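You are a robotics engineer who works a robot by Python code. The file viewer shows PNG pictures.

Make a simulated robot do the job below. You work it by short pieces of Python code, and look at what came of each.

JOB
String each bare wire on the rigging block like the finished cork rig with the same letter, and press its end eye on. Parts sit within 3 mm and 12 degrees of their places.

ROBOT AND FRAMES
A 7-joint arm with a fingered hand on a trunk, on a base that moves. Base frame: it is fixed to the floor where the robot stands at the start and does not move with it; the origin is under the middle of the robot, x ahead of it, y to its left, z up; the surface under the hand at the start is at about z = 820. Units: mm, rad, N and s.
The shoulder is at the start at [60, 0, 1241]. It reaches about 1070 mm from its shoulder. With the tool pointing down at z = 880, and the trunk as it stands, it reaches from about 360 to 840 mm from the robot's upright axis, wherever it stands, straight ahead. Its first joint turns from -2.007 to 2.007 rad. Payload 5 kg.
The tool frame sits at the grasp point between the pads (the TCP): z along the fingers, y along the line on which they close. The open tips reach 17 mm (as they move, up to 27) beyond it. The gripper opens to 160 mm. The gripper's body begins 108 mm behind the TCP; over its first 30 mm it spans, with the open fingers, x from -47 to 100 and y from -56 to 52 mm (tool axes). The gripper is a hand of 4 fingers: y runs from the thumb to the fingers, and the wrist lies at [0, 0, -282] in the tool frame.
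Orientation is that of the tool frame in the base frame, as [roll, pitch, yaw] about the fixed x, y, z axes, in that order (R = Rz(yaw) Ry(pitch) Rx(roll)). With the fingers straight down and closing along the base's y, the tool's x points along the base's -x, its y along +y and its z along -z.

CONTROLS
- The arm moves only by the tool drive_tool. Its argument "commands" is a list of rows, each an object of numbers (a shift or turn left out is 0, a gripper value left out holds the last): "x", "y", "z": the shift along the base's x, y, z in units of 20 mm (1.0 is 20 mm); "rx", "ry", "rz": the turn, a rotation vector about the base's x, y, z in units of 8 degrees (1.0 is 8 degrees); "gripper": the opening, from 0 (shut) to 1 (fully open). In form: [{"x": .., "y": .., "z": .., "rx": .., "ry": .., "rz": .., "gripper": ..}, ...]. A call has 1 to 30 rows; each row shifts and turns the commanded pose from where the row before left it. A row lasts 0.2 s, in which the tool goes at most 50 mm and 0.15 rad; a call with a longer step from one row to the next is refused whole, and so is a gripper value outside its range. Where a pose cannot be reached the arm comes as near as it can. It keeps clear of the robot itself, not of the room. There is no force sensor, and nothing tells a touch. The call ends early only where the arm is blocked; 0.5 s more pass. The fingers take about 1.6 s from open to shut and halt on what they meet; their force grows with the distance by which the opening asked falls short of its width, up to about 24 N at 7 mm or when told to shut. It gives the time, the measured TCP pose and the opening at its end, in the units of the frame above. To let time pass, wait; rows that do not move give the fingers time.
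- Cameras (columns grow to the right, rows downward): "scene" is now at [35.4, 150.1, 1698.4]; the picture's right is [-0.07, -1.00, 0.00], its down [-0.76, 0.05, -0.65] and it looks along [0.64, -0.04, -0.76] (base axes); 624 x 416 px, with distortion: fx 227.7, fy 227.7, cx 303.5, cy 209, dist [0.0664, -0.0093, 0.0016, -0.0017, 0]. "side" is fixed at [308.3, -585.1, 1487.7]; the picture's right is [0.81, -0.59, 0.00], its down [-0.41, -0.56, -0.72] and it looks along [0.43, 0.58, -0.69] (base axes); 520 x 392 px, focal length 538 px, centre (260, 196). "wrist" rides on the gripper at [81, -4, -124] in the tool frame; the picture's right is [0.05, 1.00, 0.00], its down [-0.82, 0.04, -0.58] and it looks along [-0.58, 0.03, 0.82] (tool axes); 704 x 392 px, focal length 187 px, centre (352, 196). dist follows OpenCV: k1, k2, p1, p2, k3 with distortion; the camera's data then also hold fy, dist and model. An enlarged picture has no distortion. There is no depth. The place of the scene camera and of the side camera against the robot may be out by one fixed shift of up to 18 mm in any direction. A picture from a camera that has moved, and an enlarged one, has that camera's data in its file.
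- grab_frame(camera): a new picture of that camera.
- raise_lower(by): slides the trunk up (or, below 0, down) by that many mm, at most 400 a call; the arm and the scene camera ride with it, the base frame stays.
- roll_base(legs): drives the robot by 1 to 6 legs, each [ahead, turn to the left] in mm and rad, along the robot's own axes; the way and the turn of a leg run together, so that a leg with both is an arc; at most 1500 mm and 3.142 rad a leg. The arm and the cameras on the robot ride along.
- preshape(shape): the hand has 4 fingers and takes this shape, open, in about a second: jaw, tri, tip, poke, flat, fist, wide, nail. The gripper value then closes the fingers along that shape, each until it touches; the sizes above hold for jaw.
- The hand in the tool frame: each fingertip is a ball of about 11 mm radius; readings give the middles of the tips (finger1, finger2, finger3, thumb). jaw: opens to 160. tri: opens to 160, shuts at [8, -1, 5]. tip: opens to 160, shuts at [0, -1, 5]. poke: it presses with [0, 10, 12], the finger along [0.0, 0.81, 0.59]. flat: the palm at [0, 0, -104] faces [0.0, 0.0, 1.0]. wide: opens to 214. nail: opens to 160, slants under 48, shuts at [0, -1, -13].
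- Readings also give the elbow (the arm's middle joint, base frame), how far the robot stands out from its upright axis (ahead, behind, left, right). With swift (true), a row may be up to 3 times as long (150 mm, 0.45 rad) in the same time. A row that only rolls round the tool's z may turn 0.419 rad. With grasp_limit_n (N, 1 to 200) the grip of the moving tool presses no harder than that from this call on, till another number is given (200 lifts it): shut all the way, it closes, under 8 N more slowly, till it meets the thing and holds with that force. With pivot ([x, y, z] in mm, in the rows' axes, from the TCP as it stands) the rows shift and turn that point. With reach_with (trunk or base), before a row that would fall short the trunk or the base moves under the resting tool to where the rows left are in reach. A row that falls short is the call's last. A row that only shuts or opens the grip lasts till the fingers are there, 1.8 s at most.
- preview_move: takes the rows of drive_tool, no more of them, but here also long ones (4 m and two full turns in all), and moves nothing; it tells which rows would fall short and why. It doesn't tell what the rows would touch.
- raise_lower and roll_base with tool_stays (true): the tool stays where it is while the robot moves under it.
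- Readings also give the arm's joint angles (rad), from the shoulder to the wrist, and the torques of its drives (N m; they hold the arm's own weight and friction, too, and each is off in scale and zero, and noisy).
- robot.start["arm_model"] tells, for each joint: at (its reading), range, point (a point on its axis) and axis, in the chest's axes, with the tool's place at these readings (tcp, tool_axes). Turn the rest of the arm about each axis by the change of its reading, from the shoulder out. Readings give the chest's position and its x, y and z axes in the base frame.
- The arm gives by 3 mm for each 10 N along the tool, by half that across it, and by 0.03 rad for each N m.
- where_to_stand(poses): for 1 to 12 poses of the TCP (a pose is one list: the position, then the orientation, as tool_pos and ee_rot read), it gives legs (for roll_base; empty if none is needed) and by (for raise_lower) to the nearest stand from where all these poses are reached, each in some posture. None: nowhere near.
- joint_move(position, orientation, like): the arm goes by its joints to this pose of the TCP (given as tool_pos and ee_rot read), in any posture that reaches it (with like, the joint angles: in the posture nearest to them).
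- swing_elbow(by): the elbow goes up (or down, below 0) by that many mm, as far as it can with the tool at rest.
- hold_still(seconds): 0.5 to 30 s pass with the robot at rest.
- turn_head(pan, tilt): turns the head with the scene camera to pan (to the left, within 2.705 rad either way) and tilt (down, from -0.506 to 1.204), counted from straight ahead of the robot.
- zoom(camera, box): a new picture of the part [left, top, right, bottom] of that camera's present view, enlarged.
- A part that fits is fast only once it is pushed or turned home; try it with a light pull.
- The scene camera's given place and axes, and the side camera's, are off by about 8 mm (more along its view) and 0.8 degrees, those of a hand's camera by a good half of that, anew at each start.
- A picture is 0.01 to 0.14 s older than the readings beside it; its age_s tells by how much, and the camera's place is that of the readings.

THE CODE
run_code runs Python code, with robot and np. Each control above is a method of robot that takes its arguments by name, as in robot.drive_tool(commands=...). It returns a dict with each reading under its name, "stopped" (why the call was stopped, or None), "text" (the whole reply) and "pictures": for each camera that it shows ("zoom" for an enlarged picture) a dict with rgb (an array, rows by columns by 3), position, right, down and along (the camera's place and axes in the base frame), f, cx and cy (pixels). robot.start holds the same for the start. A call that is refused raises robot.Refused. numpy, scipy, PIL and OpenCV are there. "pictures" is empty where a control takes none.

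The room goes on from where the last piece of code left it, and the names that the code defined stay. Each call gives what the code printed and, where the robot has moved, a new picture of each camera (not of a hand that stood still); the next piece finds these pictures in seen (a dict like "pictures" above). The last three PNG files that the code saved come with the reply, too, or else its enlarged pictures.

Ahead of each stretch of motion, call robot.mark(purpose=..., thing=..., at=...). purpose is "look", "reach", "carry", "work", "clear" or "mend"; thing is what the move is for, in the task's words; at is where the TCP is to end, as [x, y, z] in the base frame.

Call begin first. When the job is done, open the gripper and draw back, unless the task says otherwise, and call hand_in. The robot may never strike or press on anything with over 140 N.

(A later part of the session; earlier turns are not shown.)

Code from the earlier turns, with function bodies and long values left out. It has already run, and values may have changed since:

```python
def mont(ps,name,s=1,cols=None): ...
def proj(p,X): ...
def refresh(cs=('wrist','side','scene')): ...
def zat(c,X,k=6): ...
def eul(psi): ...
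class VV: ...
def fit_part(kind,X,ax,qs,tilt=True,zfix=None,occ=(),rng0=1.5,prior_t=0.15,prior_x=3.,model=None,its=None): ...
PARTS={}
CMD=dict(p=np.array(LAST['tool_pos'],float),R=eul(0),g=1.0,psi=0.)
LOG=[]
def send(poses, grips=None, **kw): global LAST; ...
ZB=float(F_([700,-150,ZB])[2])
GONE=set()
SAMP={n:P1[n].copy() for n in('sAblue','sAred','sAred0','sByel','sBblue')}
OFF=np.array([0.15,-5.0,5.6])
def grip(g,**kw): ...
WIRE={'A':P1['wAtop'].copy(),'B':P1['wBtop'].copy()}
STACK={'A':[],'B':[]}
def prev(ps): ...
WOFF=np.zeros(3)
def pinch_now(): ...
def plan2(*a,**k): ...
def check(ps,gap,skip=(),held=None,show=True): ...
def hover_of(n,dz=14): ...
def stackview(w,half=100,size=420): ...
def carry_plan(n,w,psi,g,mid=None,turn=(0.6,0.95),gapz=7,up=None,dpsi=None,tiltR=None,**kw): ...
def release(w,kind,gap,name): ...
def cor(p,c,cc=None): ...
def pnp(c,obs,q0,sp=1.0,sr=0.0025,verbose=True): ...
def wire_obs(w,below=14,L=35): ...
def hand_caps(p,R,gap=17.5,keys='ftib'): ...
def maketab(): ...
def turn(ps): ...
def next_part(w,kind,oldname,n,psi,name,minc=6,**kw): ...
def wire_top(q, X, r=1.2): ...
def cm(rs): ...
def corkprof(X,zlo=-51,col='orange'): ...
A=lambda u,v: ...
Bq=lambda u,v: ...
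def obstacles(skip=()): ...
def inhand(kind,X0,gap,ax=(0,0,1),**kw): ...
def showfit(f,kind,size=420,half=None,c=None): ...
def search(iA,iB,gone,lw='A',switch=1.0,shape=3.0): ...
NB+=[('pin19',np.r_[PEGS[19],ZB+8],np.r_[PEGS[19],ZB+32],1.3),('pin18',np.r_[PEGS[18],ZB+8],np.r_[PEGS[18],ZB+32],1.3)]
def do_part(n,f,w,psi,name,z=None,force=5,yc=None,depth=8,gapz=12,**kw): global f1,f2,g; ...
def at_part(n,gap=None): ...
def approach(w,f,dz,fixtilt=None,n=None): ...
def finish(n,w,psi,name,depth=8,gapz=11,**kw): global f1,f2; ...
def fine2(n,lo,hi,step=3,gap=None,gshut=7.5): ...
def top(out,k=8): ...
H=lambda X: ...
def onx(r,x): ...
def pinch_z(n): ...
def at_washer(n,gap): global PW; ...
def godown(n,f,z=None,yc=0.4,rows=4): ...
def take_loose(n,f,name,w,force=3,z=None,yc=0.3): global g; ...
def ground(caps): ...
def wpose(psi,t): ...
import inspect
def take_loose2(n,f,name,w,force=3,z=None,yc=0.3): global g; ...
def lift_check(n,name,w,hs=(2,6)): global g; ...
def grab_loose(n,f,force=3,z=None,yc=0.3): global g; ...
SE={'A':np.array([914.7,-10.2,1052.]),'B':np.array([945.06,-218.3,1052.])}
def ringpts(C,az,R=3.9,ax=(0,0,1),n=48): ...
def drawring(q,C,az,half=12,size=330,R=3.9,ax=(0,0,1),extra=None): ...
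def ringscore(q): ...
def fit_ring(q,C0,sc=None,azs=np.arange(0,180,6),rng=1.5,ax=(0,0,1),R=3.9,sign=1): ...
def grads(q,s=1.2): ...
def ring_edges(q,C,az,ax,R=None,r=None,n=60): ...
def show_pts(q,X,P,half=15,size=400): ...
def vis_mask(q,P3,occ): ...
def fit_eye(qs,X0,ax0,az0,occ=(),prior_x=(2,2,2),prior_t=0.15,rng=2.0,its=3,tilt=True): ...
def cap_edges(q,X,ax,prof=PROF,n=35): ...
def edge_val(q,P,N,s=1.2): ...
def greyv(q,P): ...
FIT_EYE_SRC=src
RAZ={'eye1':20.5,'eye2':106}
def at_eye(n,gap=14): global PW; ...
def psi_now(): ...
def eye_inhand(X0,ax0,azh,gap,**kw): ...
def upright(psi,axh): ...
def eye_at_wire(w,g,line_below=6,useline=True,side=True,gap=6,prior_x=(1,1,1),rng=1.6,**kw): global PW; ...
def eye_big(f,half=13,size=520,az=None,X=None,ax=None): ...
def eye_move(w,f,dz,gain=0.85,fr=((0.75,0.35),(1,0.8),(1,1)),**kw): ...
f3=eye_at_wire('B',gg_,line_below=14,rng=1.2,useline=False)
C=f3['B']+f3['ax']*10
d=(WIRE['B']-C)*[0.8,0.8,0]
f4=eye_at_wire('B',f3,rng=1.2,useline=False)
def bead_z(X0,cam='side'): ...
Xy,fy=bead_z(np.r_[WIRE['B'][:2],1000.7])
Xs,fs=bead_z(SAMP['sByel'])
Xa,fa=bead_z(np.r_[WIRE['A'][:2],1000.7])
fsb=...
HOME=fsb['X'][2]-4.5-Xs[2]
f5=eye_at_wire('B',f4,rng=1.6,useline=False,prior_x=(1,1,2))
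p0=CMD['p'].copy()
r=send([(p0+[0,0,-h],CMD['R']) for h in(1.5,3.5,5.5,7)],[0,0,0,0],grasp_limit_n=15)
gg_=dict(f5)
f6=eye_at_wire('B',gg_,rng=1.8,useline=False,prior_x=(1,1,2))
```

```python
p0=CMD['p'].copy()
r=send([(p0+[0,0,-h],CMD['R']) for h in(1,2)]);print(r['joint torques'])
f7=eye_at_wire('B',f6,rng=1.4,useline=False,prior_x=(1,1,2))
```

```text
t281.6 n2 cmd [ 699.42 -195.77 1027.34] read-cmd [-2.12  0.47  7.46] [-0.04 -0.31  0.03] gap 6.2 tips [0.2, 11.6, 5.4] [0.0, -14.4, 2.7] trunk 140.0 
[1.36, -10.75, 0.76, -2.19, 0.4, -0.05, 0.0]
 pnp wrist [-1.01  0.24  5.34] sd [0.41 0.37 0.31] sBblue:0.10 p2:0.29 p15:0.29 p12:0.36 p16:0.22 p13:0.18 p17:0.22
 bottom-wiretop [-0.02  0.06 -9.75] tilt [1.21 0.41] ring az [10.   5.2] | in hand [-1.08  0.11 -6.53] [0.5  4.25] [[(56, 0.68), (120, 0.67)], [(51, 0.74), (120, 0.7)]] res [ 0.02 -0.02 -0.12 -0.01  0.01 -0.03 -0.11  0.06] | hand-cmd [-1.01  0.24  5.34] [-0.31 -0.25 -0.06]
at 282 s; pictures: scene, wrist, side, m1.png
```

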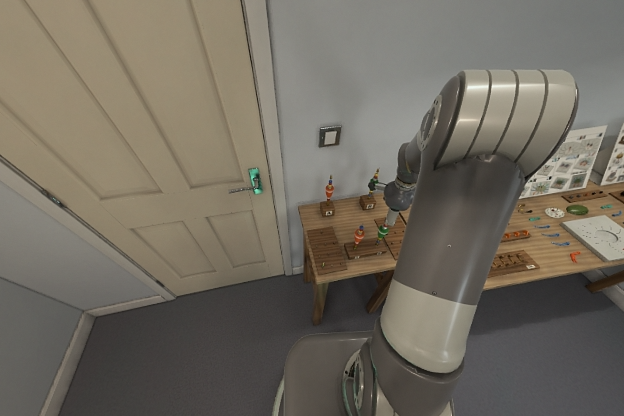

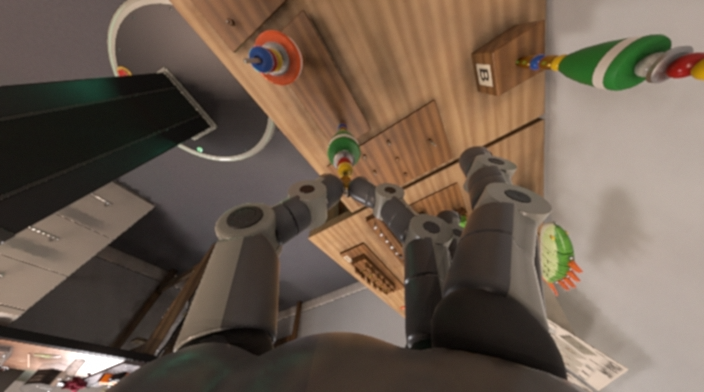

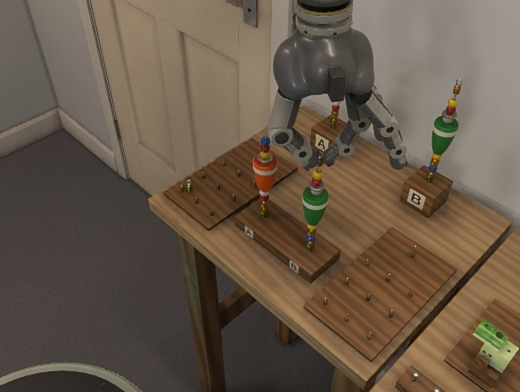

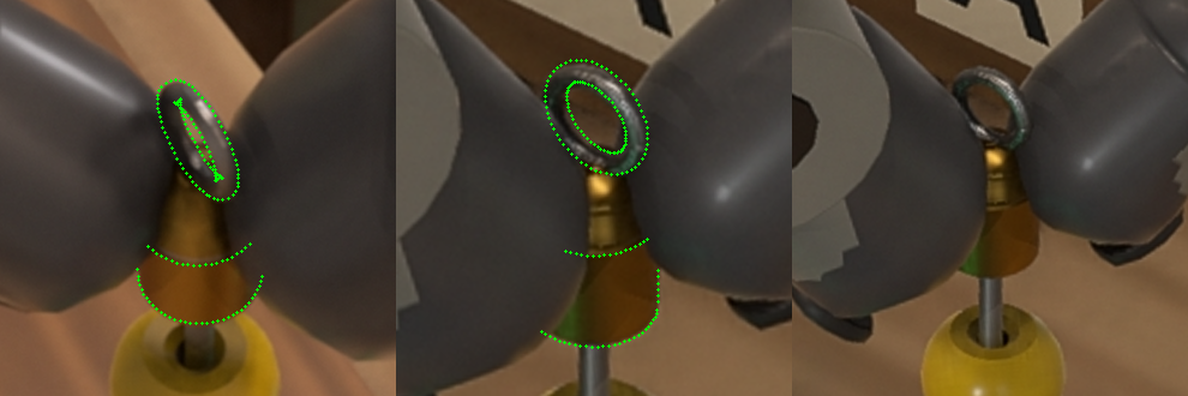

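```python
p0=CMD['p'].copy()
robot.mark(purpose='work',thing='try the end eye on wire B with a light pull',at=[float(a) for a in p0+[0,0,8.5]])
r=send([(p0+[0,0,h],CMD['R']) for h in(3,6,8.5)],[0,0,0],grasp_limit_n=4);print(r['joint torques'])
gg_=dict(f7);gg_['Xh']=f7['Xh']+[0,0,-2.2]
f8=eye_at_wire('B',gg_,rng=2,useline=False,prior_x=(1,1,2))
```

```text
t282.6 n3 cmd [ 699.42 -195.77 1035.84] read-cmd [-1.12  0.27  0.46] [-0.04 -0.06  0.02] gap 5.6 tips [0.2, 11.6, 5.4] [0.2, -14.7, 4.5] trunk 140.0 
[2.07, -15.77, 0.11, -6.22, 0.15, -0.03, -0.06]
 pnp wrist [-0.47  0.27  0.02] sd [0.41 0.37 0.29] sBblue:0.01 p2:0.14 p15:0.07 p12:0.08 p16:0.04 p13:0.09 p17:0.09
 bottom-wiretop [-0.01 -0.21 -9.54] tilt [1.16 0.99] ring az [9.5 2.1] | in hand [-0.71 -0.36 -9.49] [0.13 3.6 ] [[(65, 0.73), (120, 0.68)], [(64, 0.76), (120, 0.72)]] res [ 0.14 -0.04  0.14  0.12  0.13 -0.14  0.17  0.07] | hand-cmd [-0.47  0.27  0.02] [-0.26  0.12 -0.  ]
at 283 s; pictures: scene, wrist, side, m1.png
```

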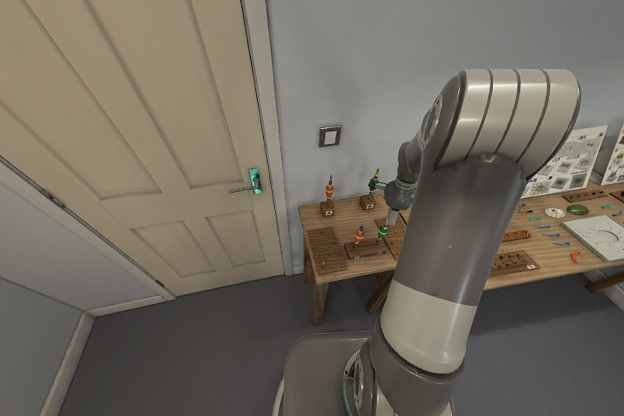

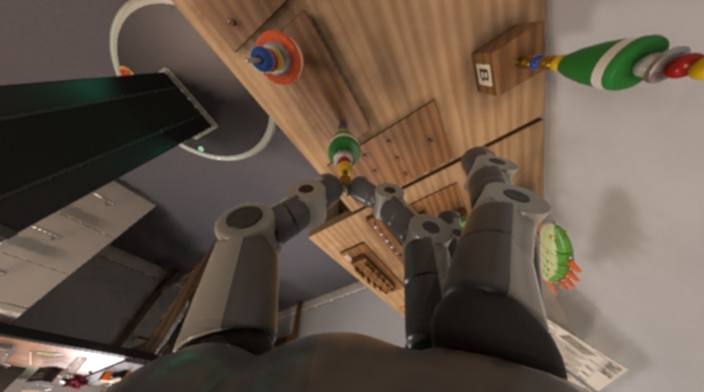

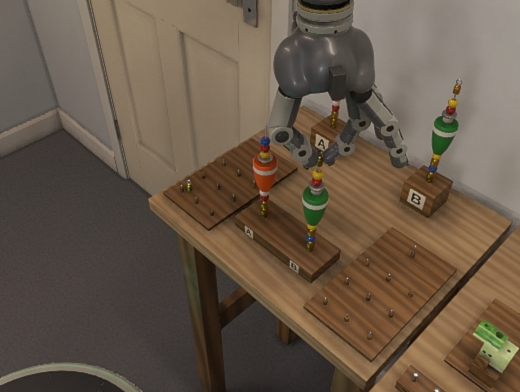

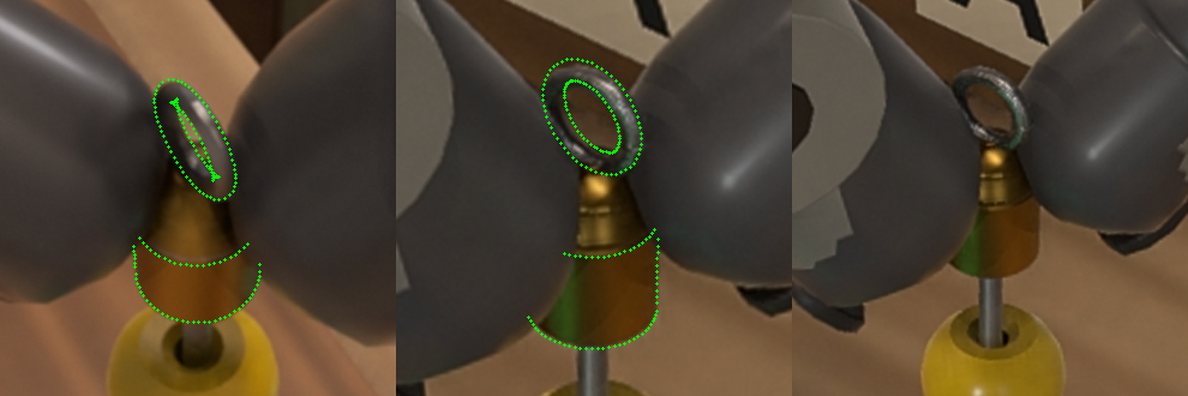

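```python
p0=CMD['p'].copy()
r=send([(p0+[0,0,h],CMD['R']) for h in(2,)]);print(r['joint torques'])
gg_=dict(f8);gg_['Xh']=f8['Xh']+[0,0,-1.0]
f9=eye_at_wire('B',gg_,rng=2,useline=False,prior_x=(1,1,2))
```

```text
t283.2 n1 cmd [ 699.42 -195.77 1037.84] read-cmd [-1.72  0.07 -0.24] [-0.04 -0.06  0.02] gap 4.5 tips [0.1, 13.3, 6.1] [0.2, -14.7, 4.5] trunk 140.0 
[2.06, -17.09, 0.23, -7.31, 0.11, -0.11, -0.01]
 pnp wrist [-0.47  0.6  -0.62] sd [0.41 0.37 0.29] sBblue:0.01 p2:0.06 p15:0.01 p12:0.09 p16:0.06 p13:0.08 p17:0.08
 bottom-wiretop [ 0.02 -0.23 -9.55] tilt [1.87 1.78] ring az [4.7 4.4] | in hand [ -0.53  -0.21 -10.89] [-0.87  3.82] [[(69, 0.72), (120, 0.66)], [(73, 0.74), (120, 0.7)]] res [ 0.14 -0.04  0.32  0.17  0.11 -0.14  0.35  0.03] | hand-cmd [-0.47  0.6  -0.62] [-0.26  0.19 -0.04]
at 283 s; pictures: scene, wrist, side, m1.png
```

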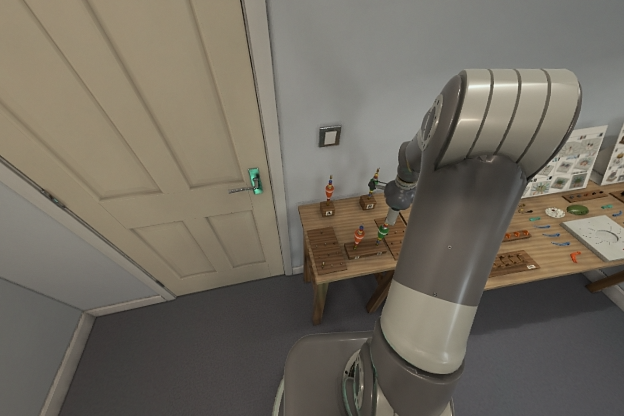

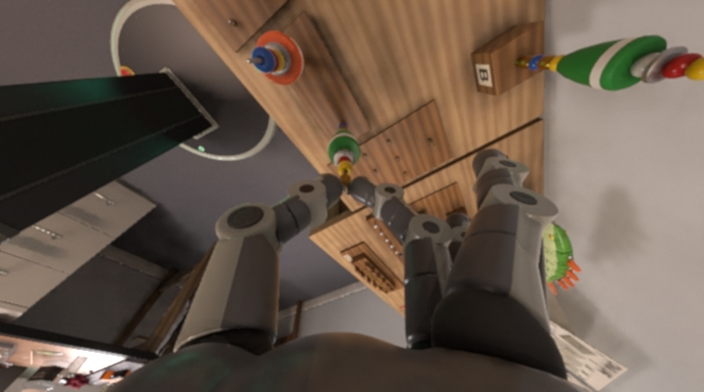

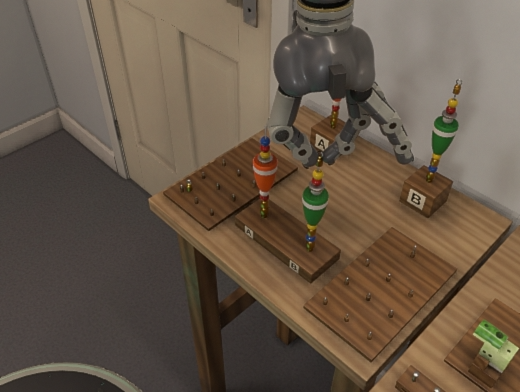

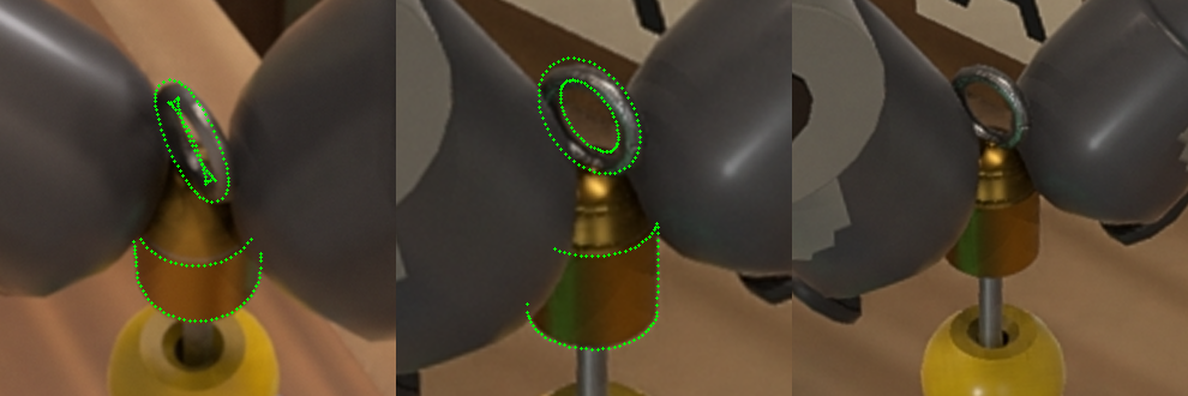

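```python
print(NB[0])
NB.append(('eyeB',np.r_[WIRE['B'][:2],1021.],np.r_[WIRE['B'][:2],1036.],5.0))
n='eye1'
for m,ps_,b in fine2(n,-42,-30,2,gap=14.5,gshut=5): print(ps_,' '.join('%s%.1f/%s'%(x[1],x[0],x[2]) for x in b))
S=pinch_now();G=hover_of(n,19);print(S,psi_now())
ps=plan2([np.r_[S[:2],1070],np.array([672,-150,1074.]),np.array([634,-10,1066.]),np.r_[G[:2],1030],G],eul(-36),turn=(0.1,0.6),sig=11,dpsi=-36-psi_now())
c=check(ps,16);prev(ps)
print([np.round(p+R.apply(OFF)+WOFF).tolist() for p,R in ps])
```

```text
('lure1', array([ 765., -478.,  840.]), array([ 770., -515.,  840.]), 28)
-42.0 f9.2/peg0 t2.6/peg0 i22.5/peg6 b79.3/corkA
-40.0 f8.9/peg0 t2.9/peg0 i25.3/peg6 b78.7/corkA
-38.0 f8.7/peg0 t3.3/peg0 i28.2/peg6 b78.2/corkA
-36.0 f8.4/peg0 t3.6/peg0 i31.1/peg6 b77.7/corkA
-34.0 f8.1/peg0 t4.0/peg0 i34.1/peg6 b77.2/corkA
-32.0 f7.9/peg0 t3.4/peg1 i37.0/peg6 b76.7/corkA
-30.0 f7.6/peg0 t2.7/peg1 i40.0/peg6 b76.3/corkA
[ 699.54 -199.45 1033.6 ] -116.5852074259776
21 rows; clearance 2t/eyeB 6t/eyeB 14f 21f 38f 39f 33f 32f 36f 46f 62f 78t 88t 97t 111t 110t 74t 45f 24f 12f/eye1 7f/eye1
every row is in reach
[[700.0, -199.0, 1042.0], [699.0, -199.0, 1059.0], [690.0, -183.0, 1071.0], [676.0, -157.0, 1073.0], [669.0, -139.0, 1073.0], [665.0, -123.0, 1072.0], [660.0, -106.0, 1071.0], [656.0, -89.0, 1071.0], [651.0, -73.0, 1070.0], [647.0, -56.0, 1069.0], [642.0, -40.0, 1068.0], [638.0, -23.0, 1066.0], [634.0, -7.0, 1062.0], [630.0, 18.0, 1047.0], [626.0, 41.0, 1016.0], [626.0, 42.0, 975.0], [626.0, 42.0, 937.0], [626.0, 42.0, 907.0], [626.0, 42.0, 884.0], [626.0, 42.0, 868.0], [626.0, 42.0, 861.0]]
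at 283 s; pictures: scene, wrist, side
```

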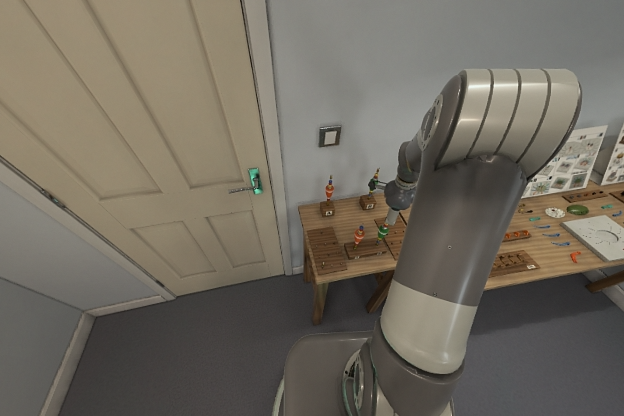

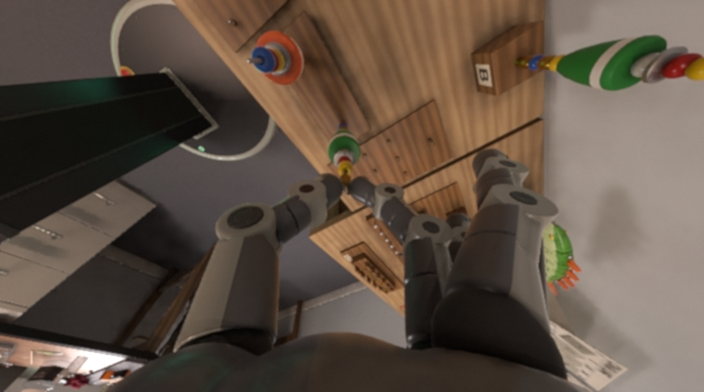

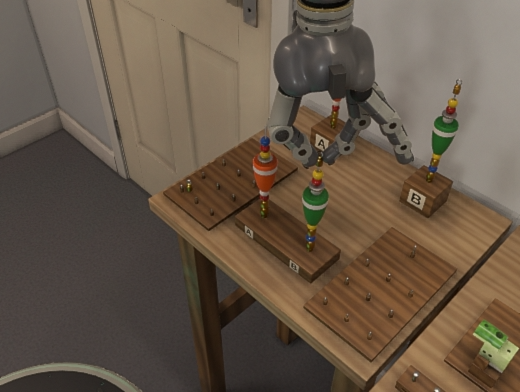

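```python
ps=plan2([np.r_[S[:2],1072],np.array([672,-150,1074.]),np.array([634,-10,1066.]),np.r_[G[:2],1030],G],eul(-34.5),turn=(0.11,0.6),sig=11,dpsi=-34.5-psi_now())
c=check(ps,15)
release('B','eye',15,'end eye');STACK['B'].pop()
robot.mark(purpose='reach',thing='end eye for wire A',at=[float(a) for a in ps[-1][0]-[0,0,19]])
r=send(ps)
f=at_eye(n,15)
qq=cor(zat('side',np.r_[WIRE['B'][:2],1022]),'side')
fB=fit_eye([qq],np.r_[WIRE['B'][:2],1022.1],[0,0,1],8,prior_x=(0.01,0.01,3),tilt=False);print('B eye depth',WIRE['B'][2]+1.1-(fB['X'][2]-4.5),'ring',fB['az'],fB['res'])
mont([fB['ims'][0],show_pts(qq,np.r_[WIRE['B'][:2],1015],None,30,330),stackview('B',size=330)],'m2.png',1.2)
```

```text
21 rows; clearance 2t/eyeB 5t/eyeB 15f 22f 39f 39f 33f 32f 36f 46f 61f 77t 87t 95t 109t 111t 76t 46f 25f 12f/eye1 6f/eye1
t284.5 n1 cmd [ 699.42 -195.77 1037.84] read-cmd [-1.62  0.17  0.26] [-0.04 -0.06  0.02] gap 14.3 tips [0.5, 17.2, 6.3] [0.2, -19.9, 4.0] trunk 140.0 
t289.2 n21 cmd [626.21  46.1  864.92] read-cmd [-1.11 -0.1   0.28] [-0.   -0.07  0.09] gap 14.7 tips [0.5, 17.2, 6.3] [0.2, -19.9, 4.0] trunk 140.0 
 seen-map [ 0.19  0.23 -0.  ] [[(98, 0.69), (120, 0.69)]] [-0.26  0.09  0.26 -0.09] ring az [np.float64(27.93416194930814)]
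 pnp wrist [-0.33  1.33  0.14] sd [0.25 0.18 0.52] p0:0.31 p4:0.20 p5:0.26 p7:0.10 p8:0.16 p11:0.12 eye1:0.07
 part in hand [  0.89  -0.85 -28.88] edges [-7.59  7.74] | pinch above board 33.74 pinch-model [-0.33  1.33  0.14] [-0.25 -0.16  0.12]
B eye depth 9.3457970431175 ring 10.773778863682793 [ 0.11 -0.04 -0.09  0.04]
at 289 s; pictures: scene, wrist, side, m1.png, m2.png
```

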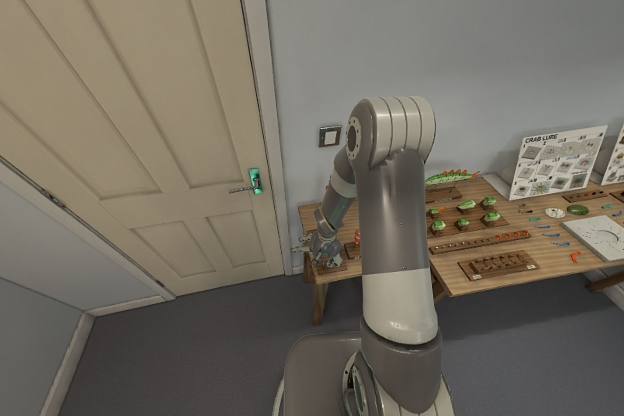

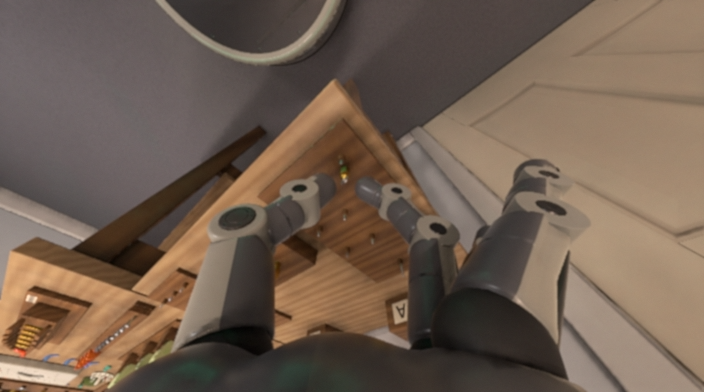

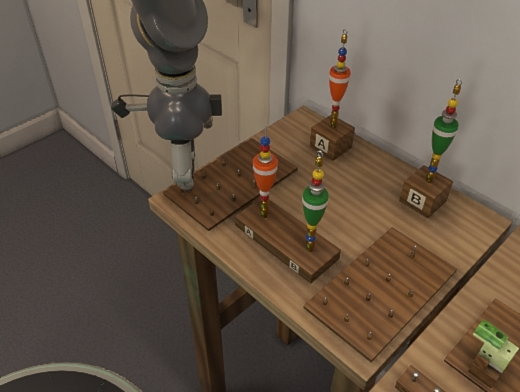

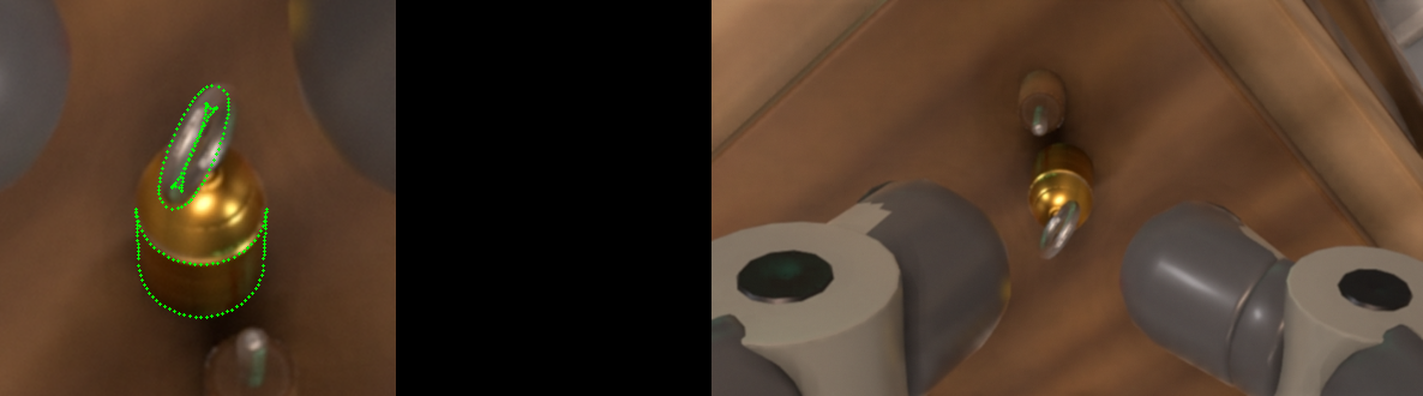

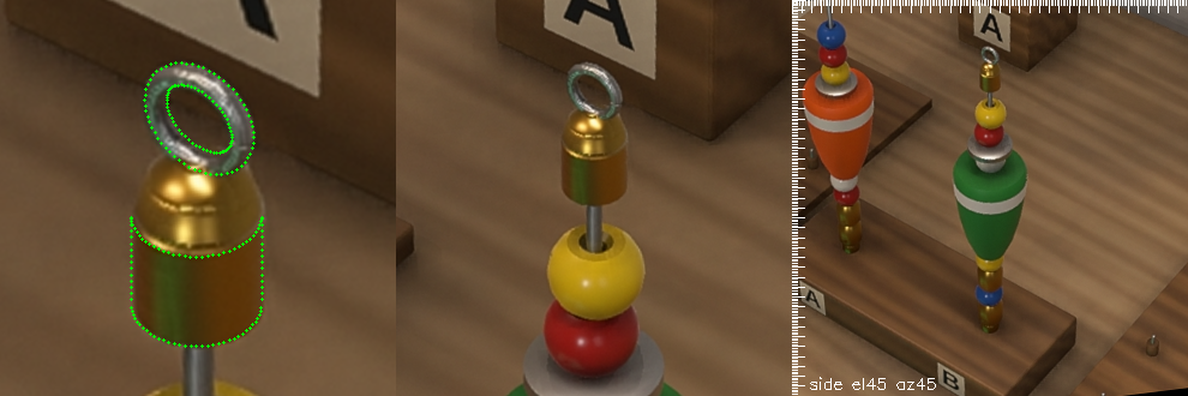

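```python
src=FIT_EYE_SRC.replace("its=3,tilt=True):","its=3,tilt=True,parts=(0,1),saz=8):").replace("for part in(0,1):","for part in parts:").replace("return -edge_val(q,P[k],N[k],1.2).mean()","return -edge_val(q,P[k],N[k],1.2).mean()+(0.05*((x[2]-az0)/saz)**2 if part else 0)")
exec(src);FIT_EYE_SRC2=src
s2=inspect.getsource(at_eye).replace("tilt=False,rng=1.6,its=2)","tilt=False,rng=1.6,its=2,parts=(0,))");exec(s2)
f=at_eye(n,15)
z=ZB+14.3
goal=np.r_[PARTS[n]['X'][:2],z+2.5]-f['hR'][:,1]*0.15;d=goal-f['hp'];d[:2]*=0.9
send([(CMD['p']+np.r_[d[:2]*u,d[2]*s],CMD['R']) for u,s in((0.7,0.12),(1,0.45),(1,0.82),(1,1))]);f=at_eye(n,15)
```

```text
seen-map [ 0.11 -0.03  0.  ] [[(98, 0.69)]] [0. 0.] ring az []
 pnp wrist [-0.29  1.53  0.14] sd [0.24 0.17 0.51] p0:0.16 p4:0.03 p5:0.12 p7:0.06 p8:0.06 p11:0.08 eye1:0.02
 part in hand [  0.95  -1.04 -28.88] edges [-7.22  7.73] | pinch above board 33.74 pinch-model [-0.29  1.53  0.14] [-0.26 -0.18  0.09]
t290.4 n4 cmd [626.4   44.61 847.98] read-cmd [-2.1  -1.11  1.82] [-0.   -0.07  0.09] gap 14.7 tips [0.5, 17.2, 6.3] [0.2, -19.9, 4.0] trunk 140.0 
 seen-map [0.19 0.01 0.  ] [[(98, 0.7)]] [0. 0.] ring az []
 pnp wrist [-0.28  1.29  0.18] sd [0.26 0.19 0.48] p0:0.19 p4:0.07 p5:0.13 p7:0.04 p8:0.12 p10:0.09 p11:0.03 eye1:0.03
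 part in hand [ -0.11   0.24 -11.97] edges [-6.99  7.64] | pinch above board 16.84 pinch-model [-0.28  1.29  0.18] [-0.29 -0.27  0.12]
at 290 s; pictures: scene, wrist, side, m1.png
```

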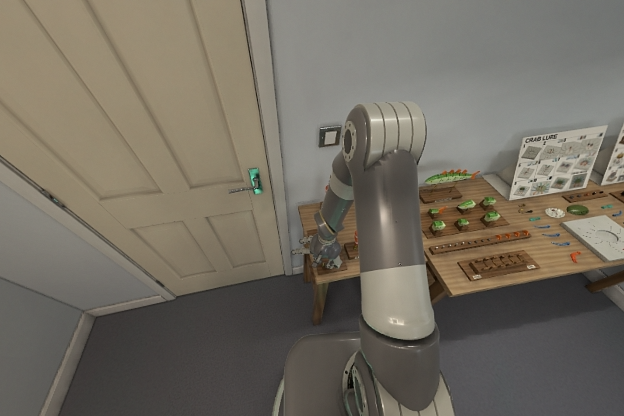

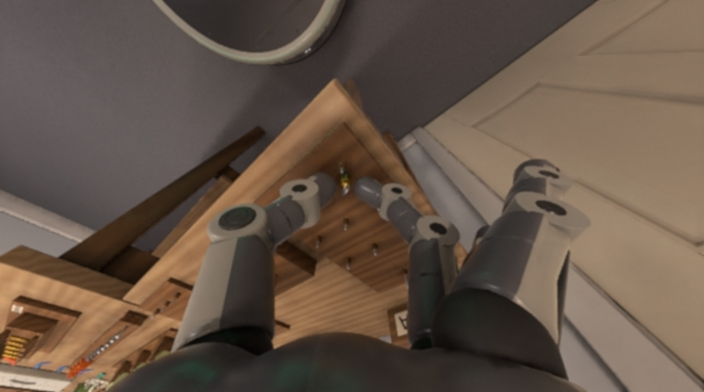

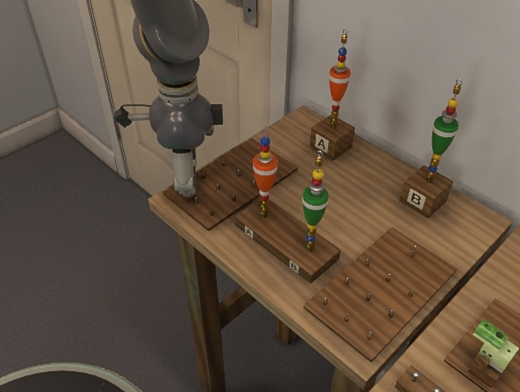

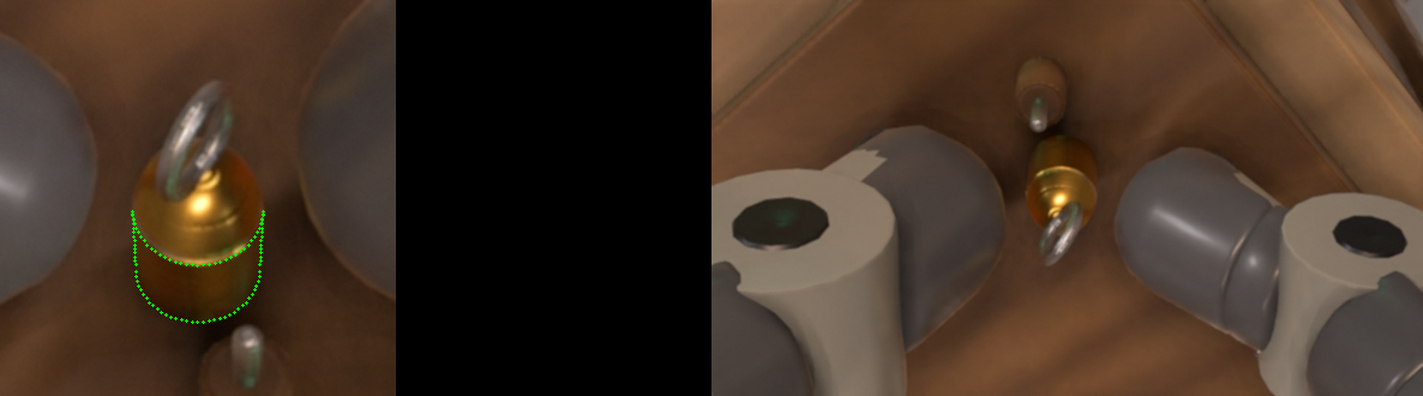

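```python
goal=np.r_[PARTS[n]['X'][:2],z+0.1]-f['hR'][:,1]*0.2;d=goal-f['hp'];d[:2]*=0.6
send([(CMD['p']+d*[1,1,0.5],CMD['R']),(CMD['p']+d,CMD['R'])]);f=at_eye(n,15)
if abs(f['Xh'][0])<0.9 and abs(f['Xh'][1]-0.3)<1.1 and f['Xh'][2]>-10.6:
    r=grip(0,grasp_limit_n=4);refresh(['wrist'])
    g=eye_inhand(f['Xh']*[1,0.3,1],[0,0,1],RAZ[n]-psi_now(),max(r['finger_gap'],7))
```

```text
t291.1 n2 cmd [626.39  44.63 845.54] read-cmd [-2.39  0.07  1.36] [-0.   -0.07  0.09] gap 14.8 tips [0.5, 17.2, 6.3] [0.2, -19.9, 4.0] trunk 140.0 
 seen-map [ 0.25 -0.    0.  ] [[(98, 0.7)]] [0. 0.] ring az []
 pnp wrist [-0.29  1.3   0.75] sd [0.27 0.19 0.48] p0:0.17 p4:0.07 p5:0.11 p7:0.10 p8:0.09 p10:0.04 p11:0.06 eye1:0.04
 part in hand [ -0.07   0.22 -10.1 ] edges [-7.08  7.65] | pinch above board 14.97 pinch-model [-0.29  1.3   0.75] [-0.3  -0.32  0.1 ]
t292.2 n1 cmd [626.39  44.63 845.54] read-cmd [-2.39  0.07  1.36] [-0.04 -0.11  0.09] gap 5.7 tips [-0.3, 12.0, 5.6] [0.0, -16.1, 4.2] trunk 140.0 
 in hand [ -0.02  -0.46 -10.09] [1.93 0.86] ring az in hand 57.0 [[(69, 0.68), (120, 0.71)]]
at 292 s; pictures: scene, wrist, side, m1.png
```

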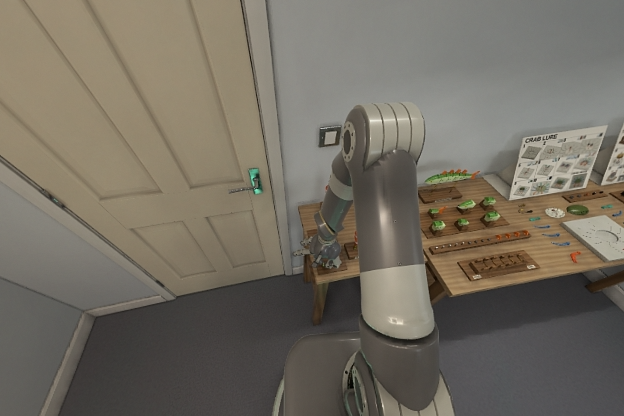

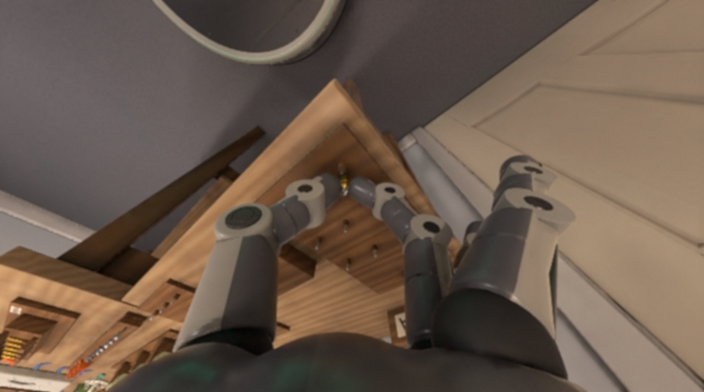

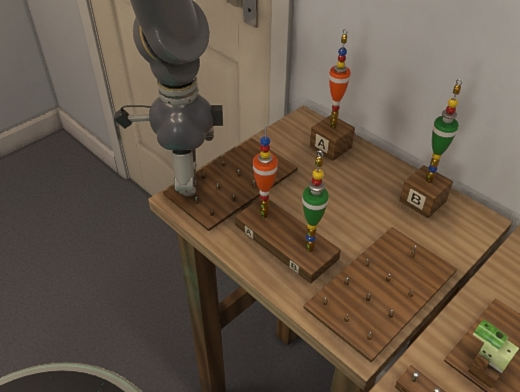

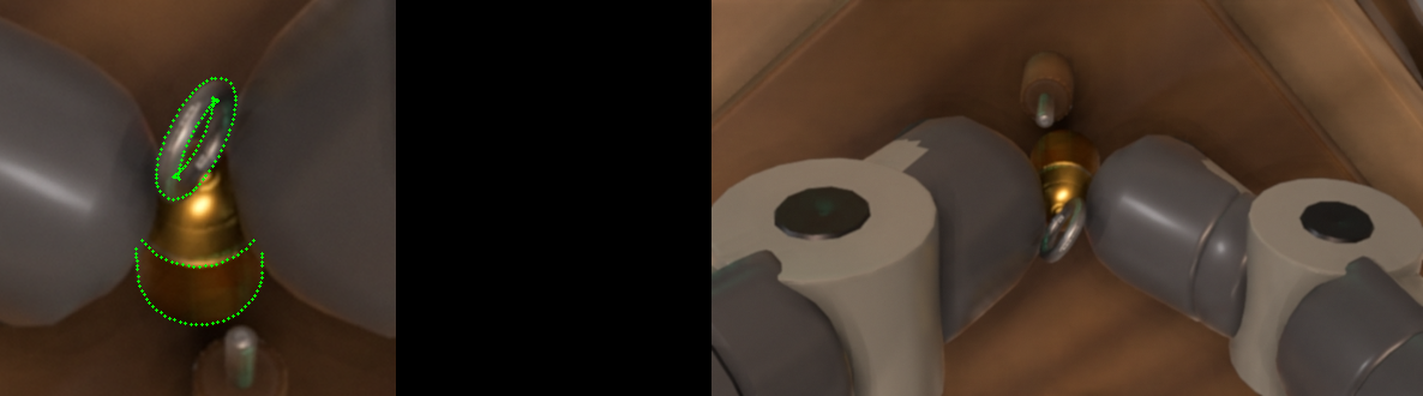

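```python
g0=g
robot.mark(purpose='carry',thing='end eye onto wire A',at=[float(WIRE['A'][0]),float(WIRE['A'][1]),1040])
p0=CMD['p'].copy();r=send([(p0+[0,0,h],CMD['R']) for h in(2,6)]);refresh(['wrist'])
g=eye_inhand(g0['X'],g0['ax'],g0['az'],6,prior_x=(0.4,2,0.8))
psw=8.4-g['az'];print('psi at wire',psw)
S=pinch_now();g['Xh'],g['axh'],g['azh']=g['X'],g['ax'],g['az']
axc=g['ax']*[0.6,0.8,1];axc/=np.linalg.norm(axc)
ps,c=carry_plan(n,'A',psw,g,gapz=9,mid=[np.r_[S[:2],1050],np.array([645,-5,1068.])],turn=(0.45,0.9),v0=7,dpsi=psw-psi_now(),tiltR=upright(psw,axc));prev(ps)
print([np.round(p+R.apply(OFF)+WOFF).tolist() for p,R in ps])
```

```text
t293.1 n2 cmd [626.39  44.63 851.54] read-cmd [-2.89  0.87  1.16] [-0.   -0.07  0.09] gap 4.7 tips [-0.1, 12.8, 7.0] [0.5, -15.2, 4.8] trunk 140.0 
 in hand [ -0.16  -0.39 -10.42] [1.45 1.98] ring az in hand 57.8 [[(64, 0.71), (120, 0.72)]]
psi at wire -49.395132743048876
13 rows; clearance 8h/peg0 14h 28h 52h 84h 110t 120t 93t 63t 42t 27h 14h 8h/wireA
every row is in reach
[[626.0, 40.0, 858.0], [626.0, 40.0, 875.0], [626.0, 40.0, 900.0], [626.0, 40.0, 933.0], [626.0, 40.0, 972.0], [626.0, 40.0, 1012.0], [630.0, 31.0, 1050.0], [644.0, -3.0, 1065.0], [658.0, -37.0, 1069.0], [670.0, -64.0, 1070.0], [678.0, -84.0, 1065.0], [683.0, -95.0, 1056.0], [685.0, -100.0, 1051.0]]
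at 293 s; pictures: scene, wrist, side, m1.png
```

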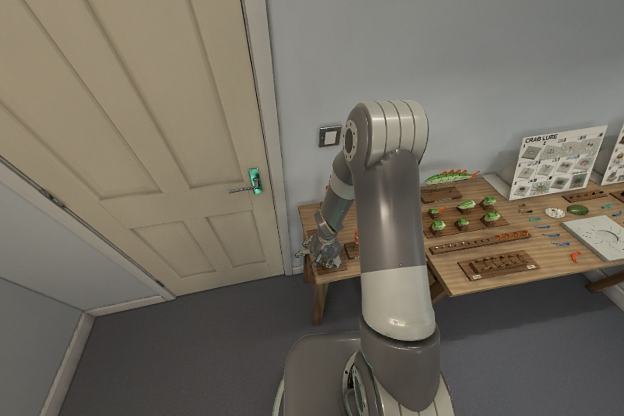

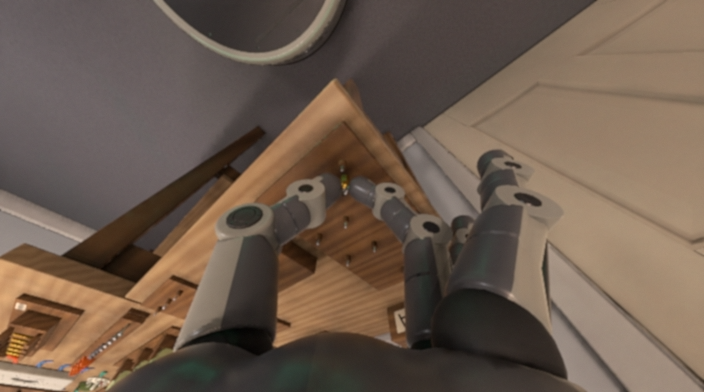

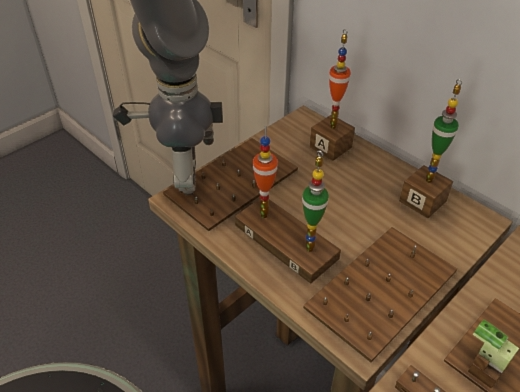

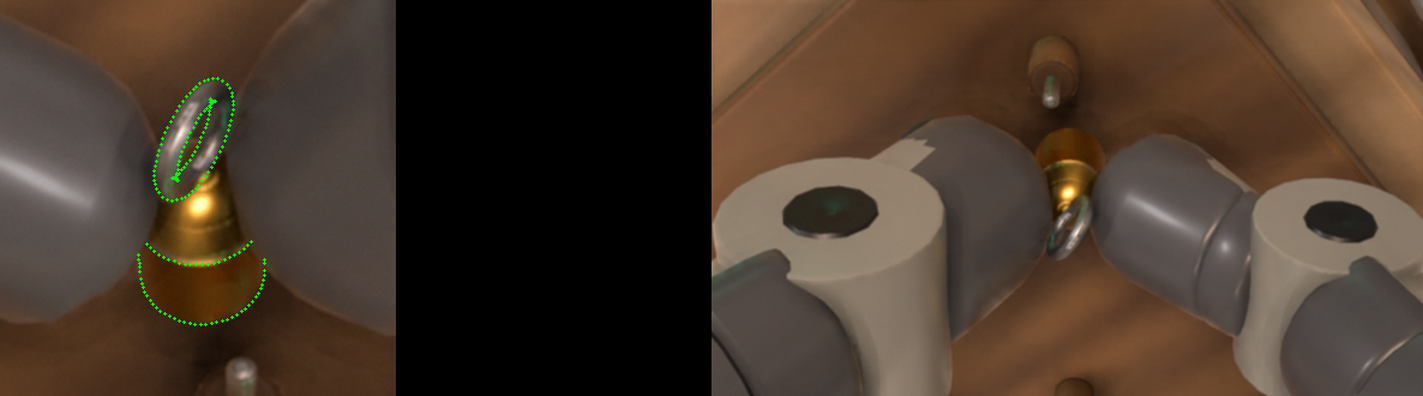

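```python
ps,c=carry_plan(n,'A',psw,g,gapz=11,mid=[np.r_[S[:2],1050],np.array([645,-5,1068.])],turn=(0.45,0.9),v0=7,dpsi=psw-psi_now(),tiltR=upright(psw,axc))
GONE.add(n);r=send(ps)
f1=eye_at_wire('A',g,line_below=5,side=False,prior_x=(0.6,0.6,0.25),rng=1.2)
q=f1['qs'][0];q2=dict(q);q2['rgb']=(255*(q['rgb']/255.)**0.6).astype(np.uint8)
P=np.r_[cap_edges(q,f1['X'],f1['ax'])[0][::2],ring_edges(q,f1['X']+f1['ax']*13.7,f1['az'],f1['ax'])[0][::2],proj(q,np.array([WIRE['A']]))]
mont([show_pts(q2,f1['X']-[0,0,2],None,17,640),show_pts(q2,f1['X']-[0,0,2],P,17,640)],'m2.png')
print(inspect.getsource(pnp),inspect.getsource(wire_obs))
```

```text
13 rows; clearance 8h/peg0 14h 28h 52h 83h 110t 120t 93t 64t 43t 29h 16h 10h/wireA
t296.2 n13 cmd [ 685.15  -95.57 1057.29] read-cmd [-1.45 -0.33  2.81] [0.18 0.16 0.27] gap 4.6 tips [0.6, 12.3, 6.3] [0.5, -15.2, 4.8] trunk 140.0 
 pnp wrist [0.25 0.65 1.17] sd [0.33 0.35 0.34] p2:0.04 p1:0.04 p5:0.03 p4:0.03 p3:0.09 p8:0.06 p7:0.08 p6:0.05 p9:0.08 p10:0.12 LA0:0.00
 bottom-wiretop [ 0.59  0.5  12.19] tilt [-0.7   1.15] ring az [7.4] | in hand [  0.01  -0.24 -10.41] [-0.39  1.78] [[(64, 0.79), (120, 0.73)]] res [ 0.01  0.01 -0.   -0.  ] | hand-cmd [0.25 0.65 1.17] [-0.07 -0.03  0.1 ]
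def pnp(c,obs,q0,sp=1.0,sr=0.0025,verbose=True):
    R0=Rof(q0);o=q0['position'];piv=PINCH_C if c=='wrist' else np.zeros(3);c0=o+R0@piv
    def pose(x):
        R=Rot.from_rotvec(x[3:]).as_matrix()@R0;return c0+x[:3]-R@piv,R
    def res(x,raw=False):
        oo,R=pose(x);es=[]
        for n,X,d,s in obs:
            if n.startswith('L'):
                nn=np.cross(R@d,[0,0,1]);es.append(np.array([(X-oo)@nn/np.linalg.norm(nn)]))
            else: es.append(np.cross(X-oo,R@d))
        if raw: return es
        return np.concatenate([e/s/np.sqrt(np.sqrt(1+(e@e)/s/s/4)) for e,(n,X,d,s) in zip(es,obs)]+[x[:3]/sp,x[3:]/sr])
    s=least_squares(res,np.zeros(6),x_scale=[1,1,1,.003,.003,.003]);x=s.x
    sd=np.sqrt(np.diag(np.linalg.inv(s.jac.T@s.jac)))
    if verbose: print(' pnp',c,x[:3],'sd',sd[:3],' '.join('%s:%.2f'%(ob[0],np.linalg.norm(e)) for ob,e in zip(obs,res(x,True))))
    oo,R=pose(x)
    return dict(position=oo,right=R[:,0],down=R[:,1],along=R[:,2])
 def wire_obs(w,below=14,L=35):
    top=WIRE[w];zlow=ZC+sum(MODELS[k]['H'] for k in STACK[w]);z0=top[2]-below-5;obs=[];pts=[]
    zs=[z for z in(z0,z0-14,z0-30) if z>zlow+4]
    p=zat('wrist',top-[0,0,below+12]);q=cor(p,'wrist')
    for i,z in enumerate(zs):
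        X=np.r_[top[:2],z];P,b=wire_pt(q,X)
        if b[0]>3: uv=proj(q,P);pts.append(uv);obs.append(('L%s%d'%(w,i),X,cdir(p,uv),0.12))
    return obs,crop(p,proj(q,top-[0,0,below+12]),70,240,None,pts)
at 296 s; pictures: scene, wrist, side, m1.png, m2.png
```

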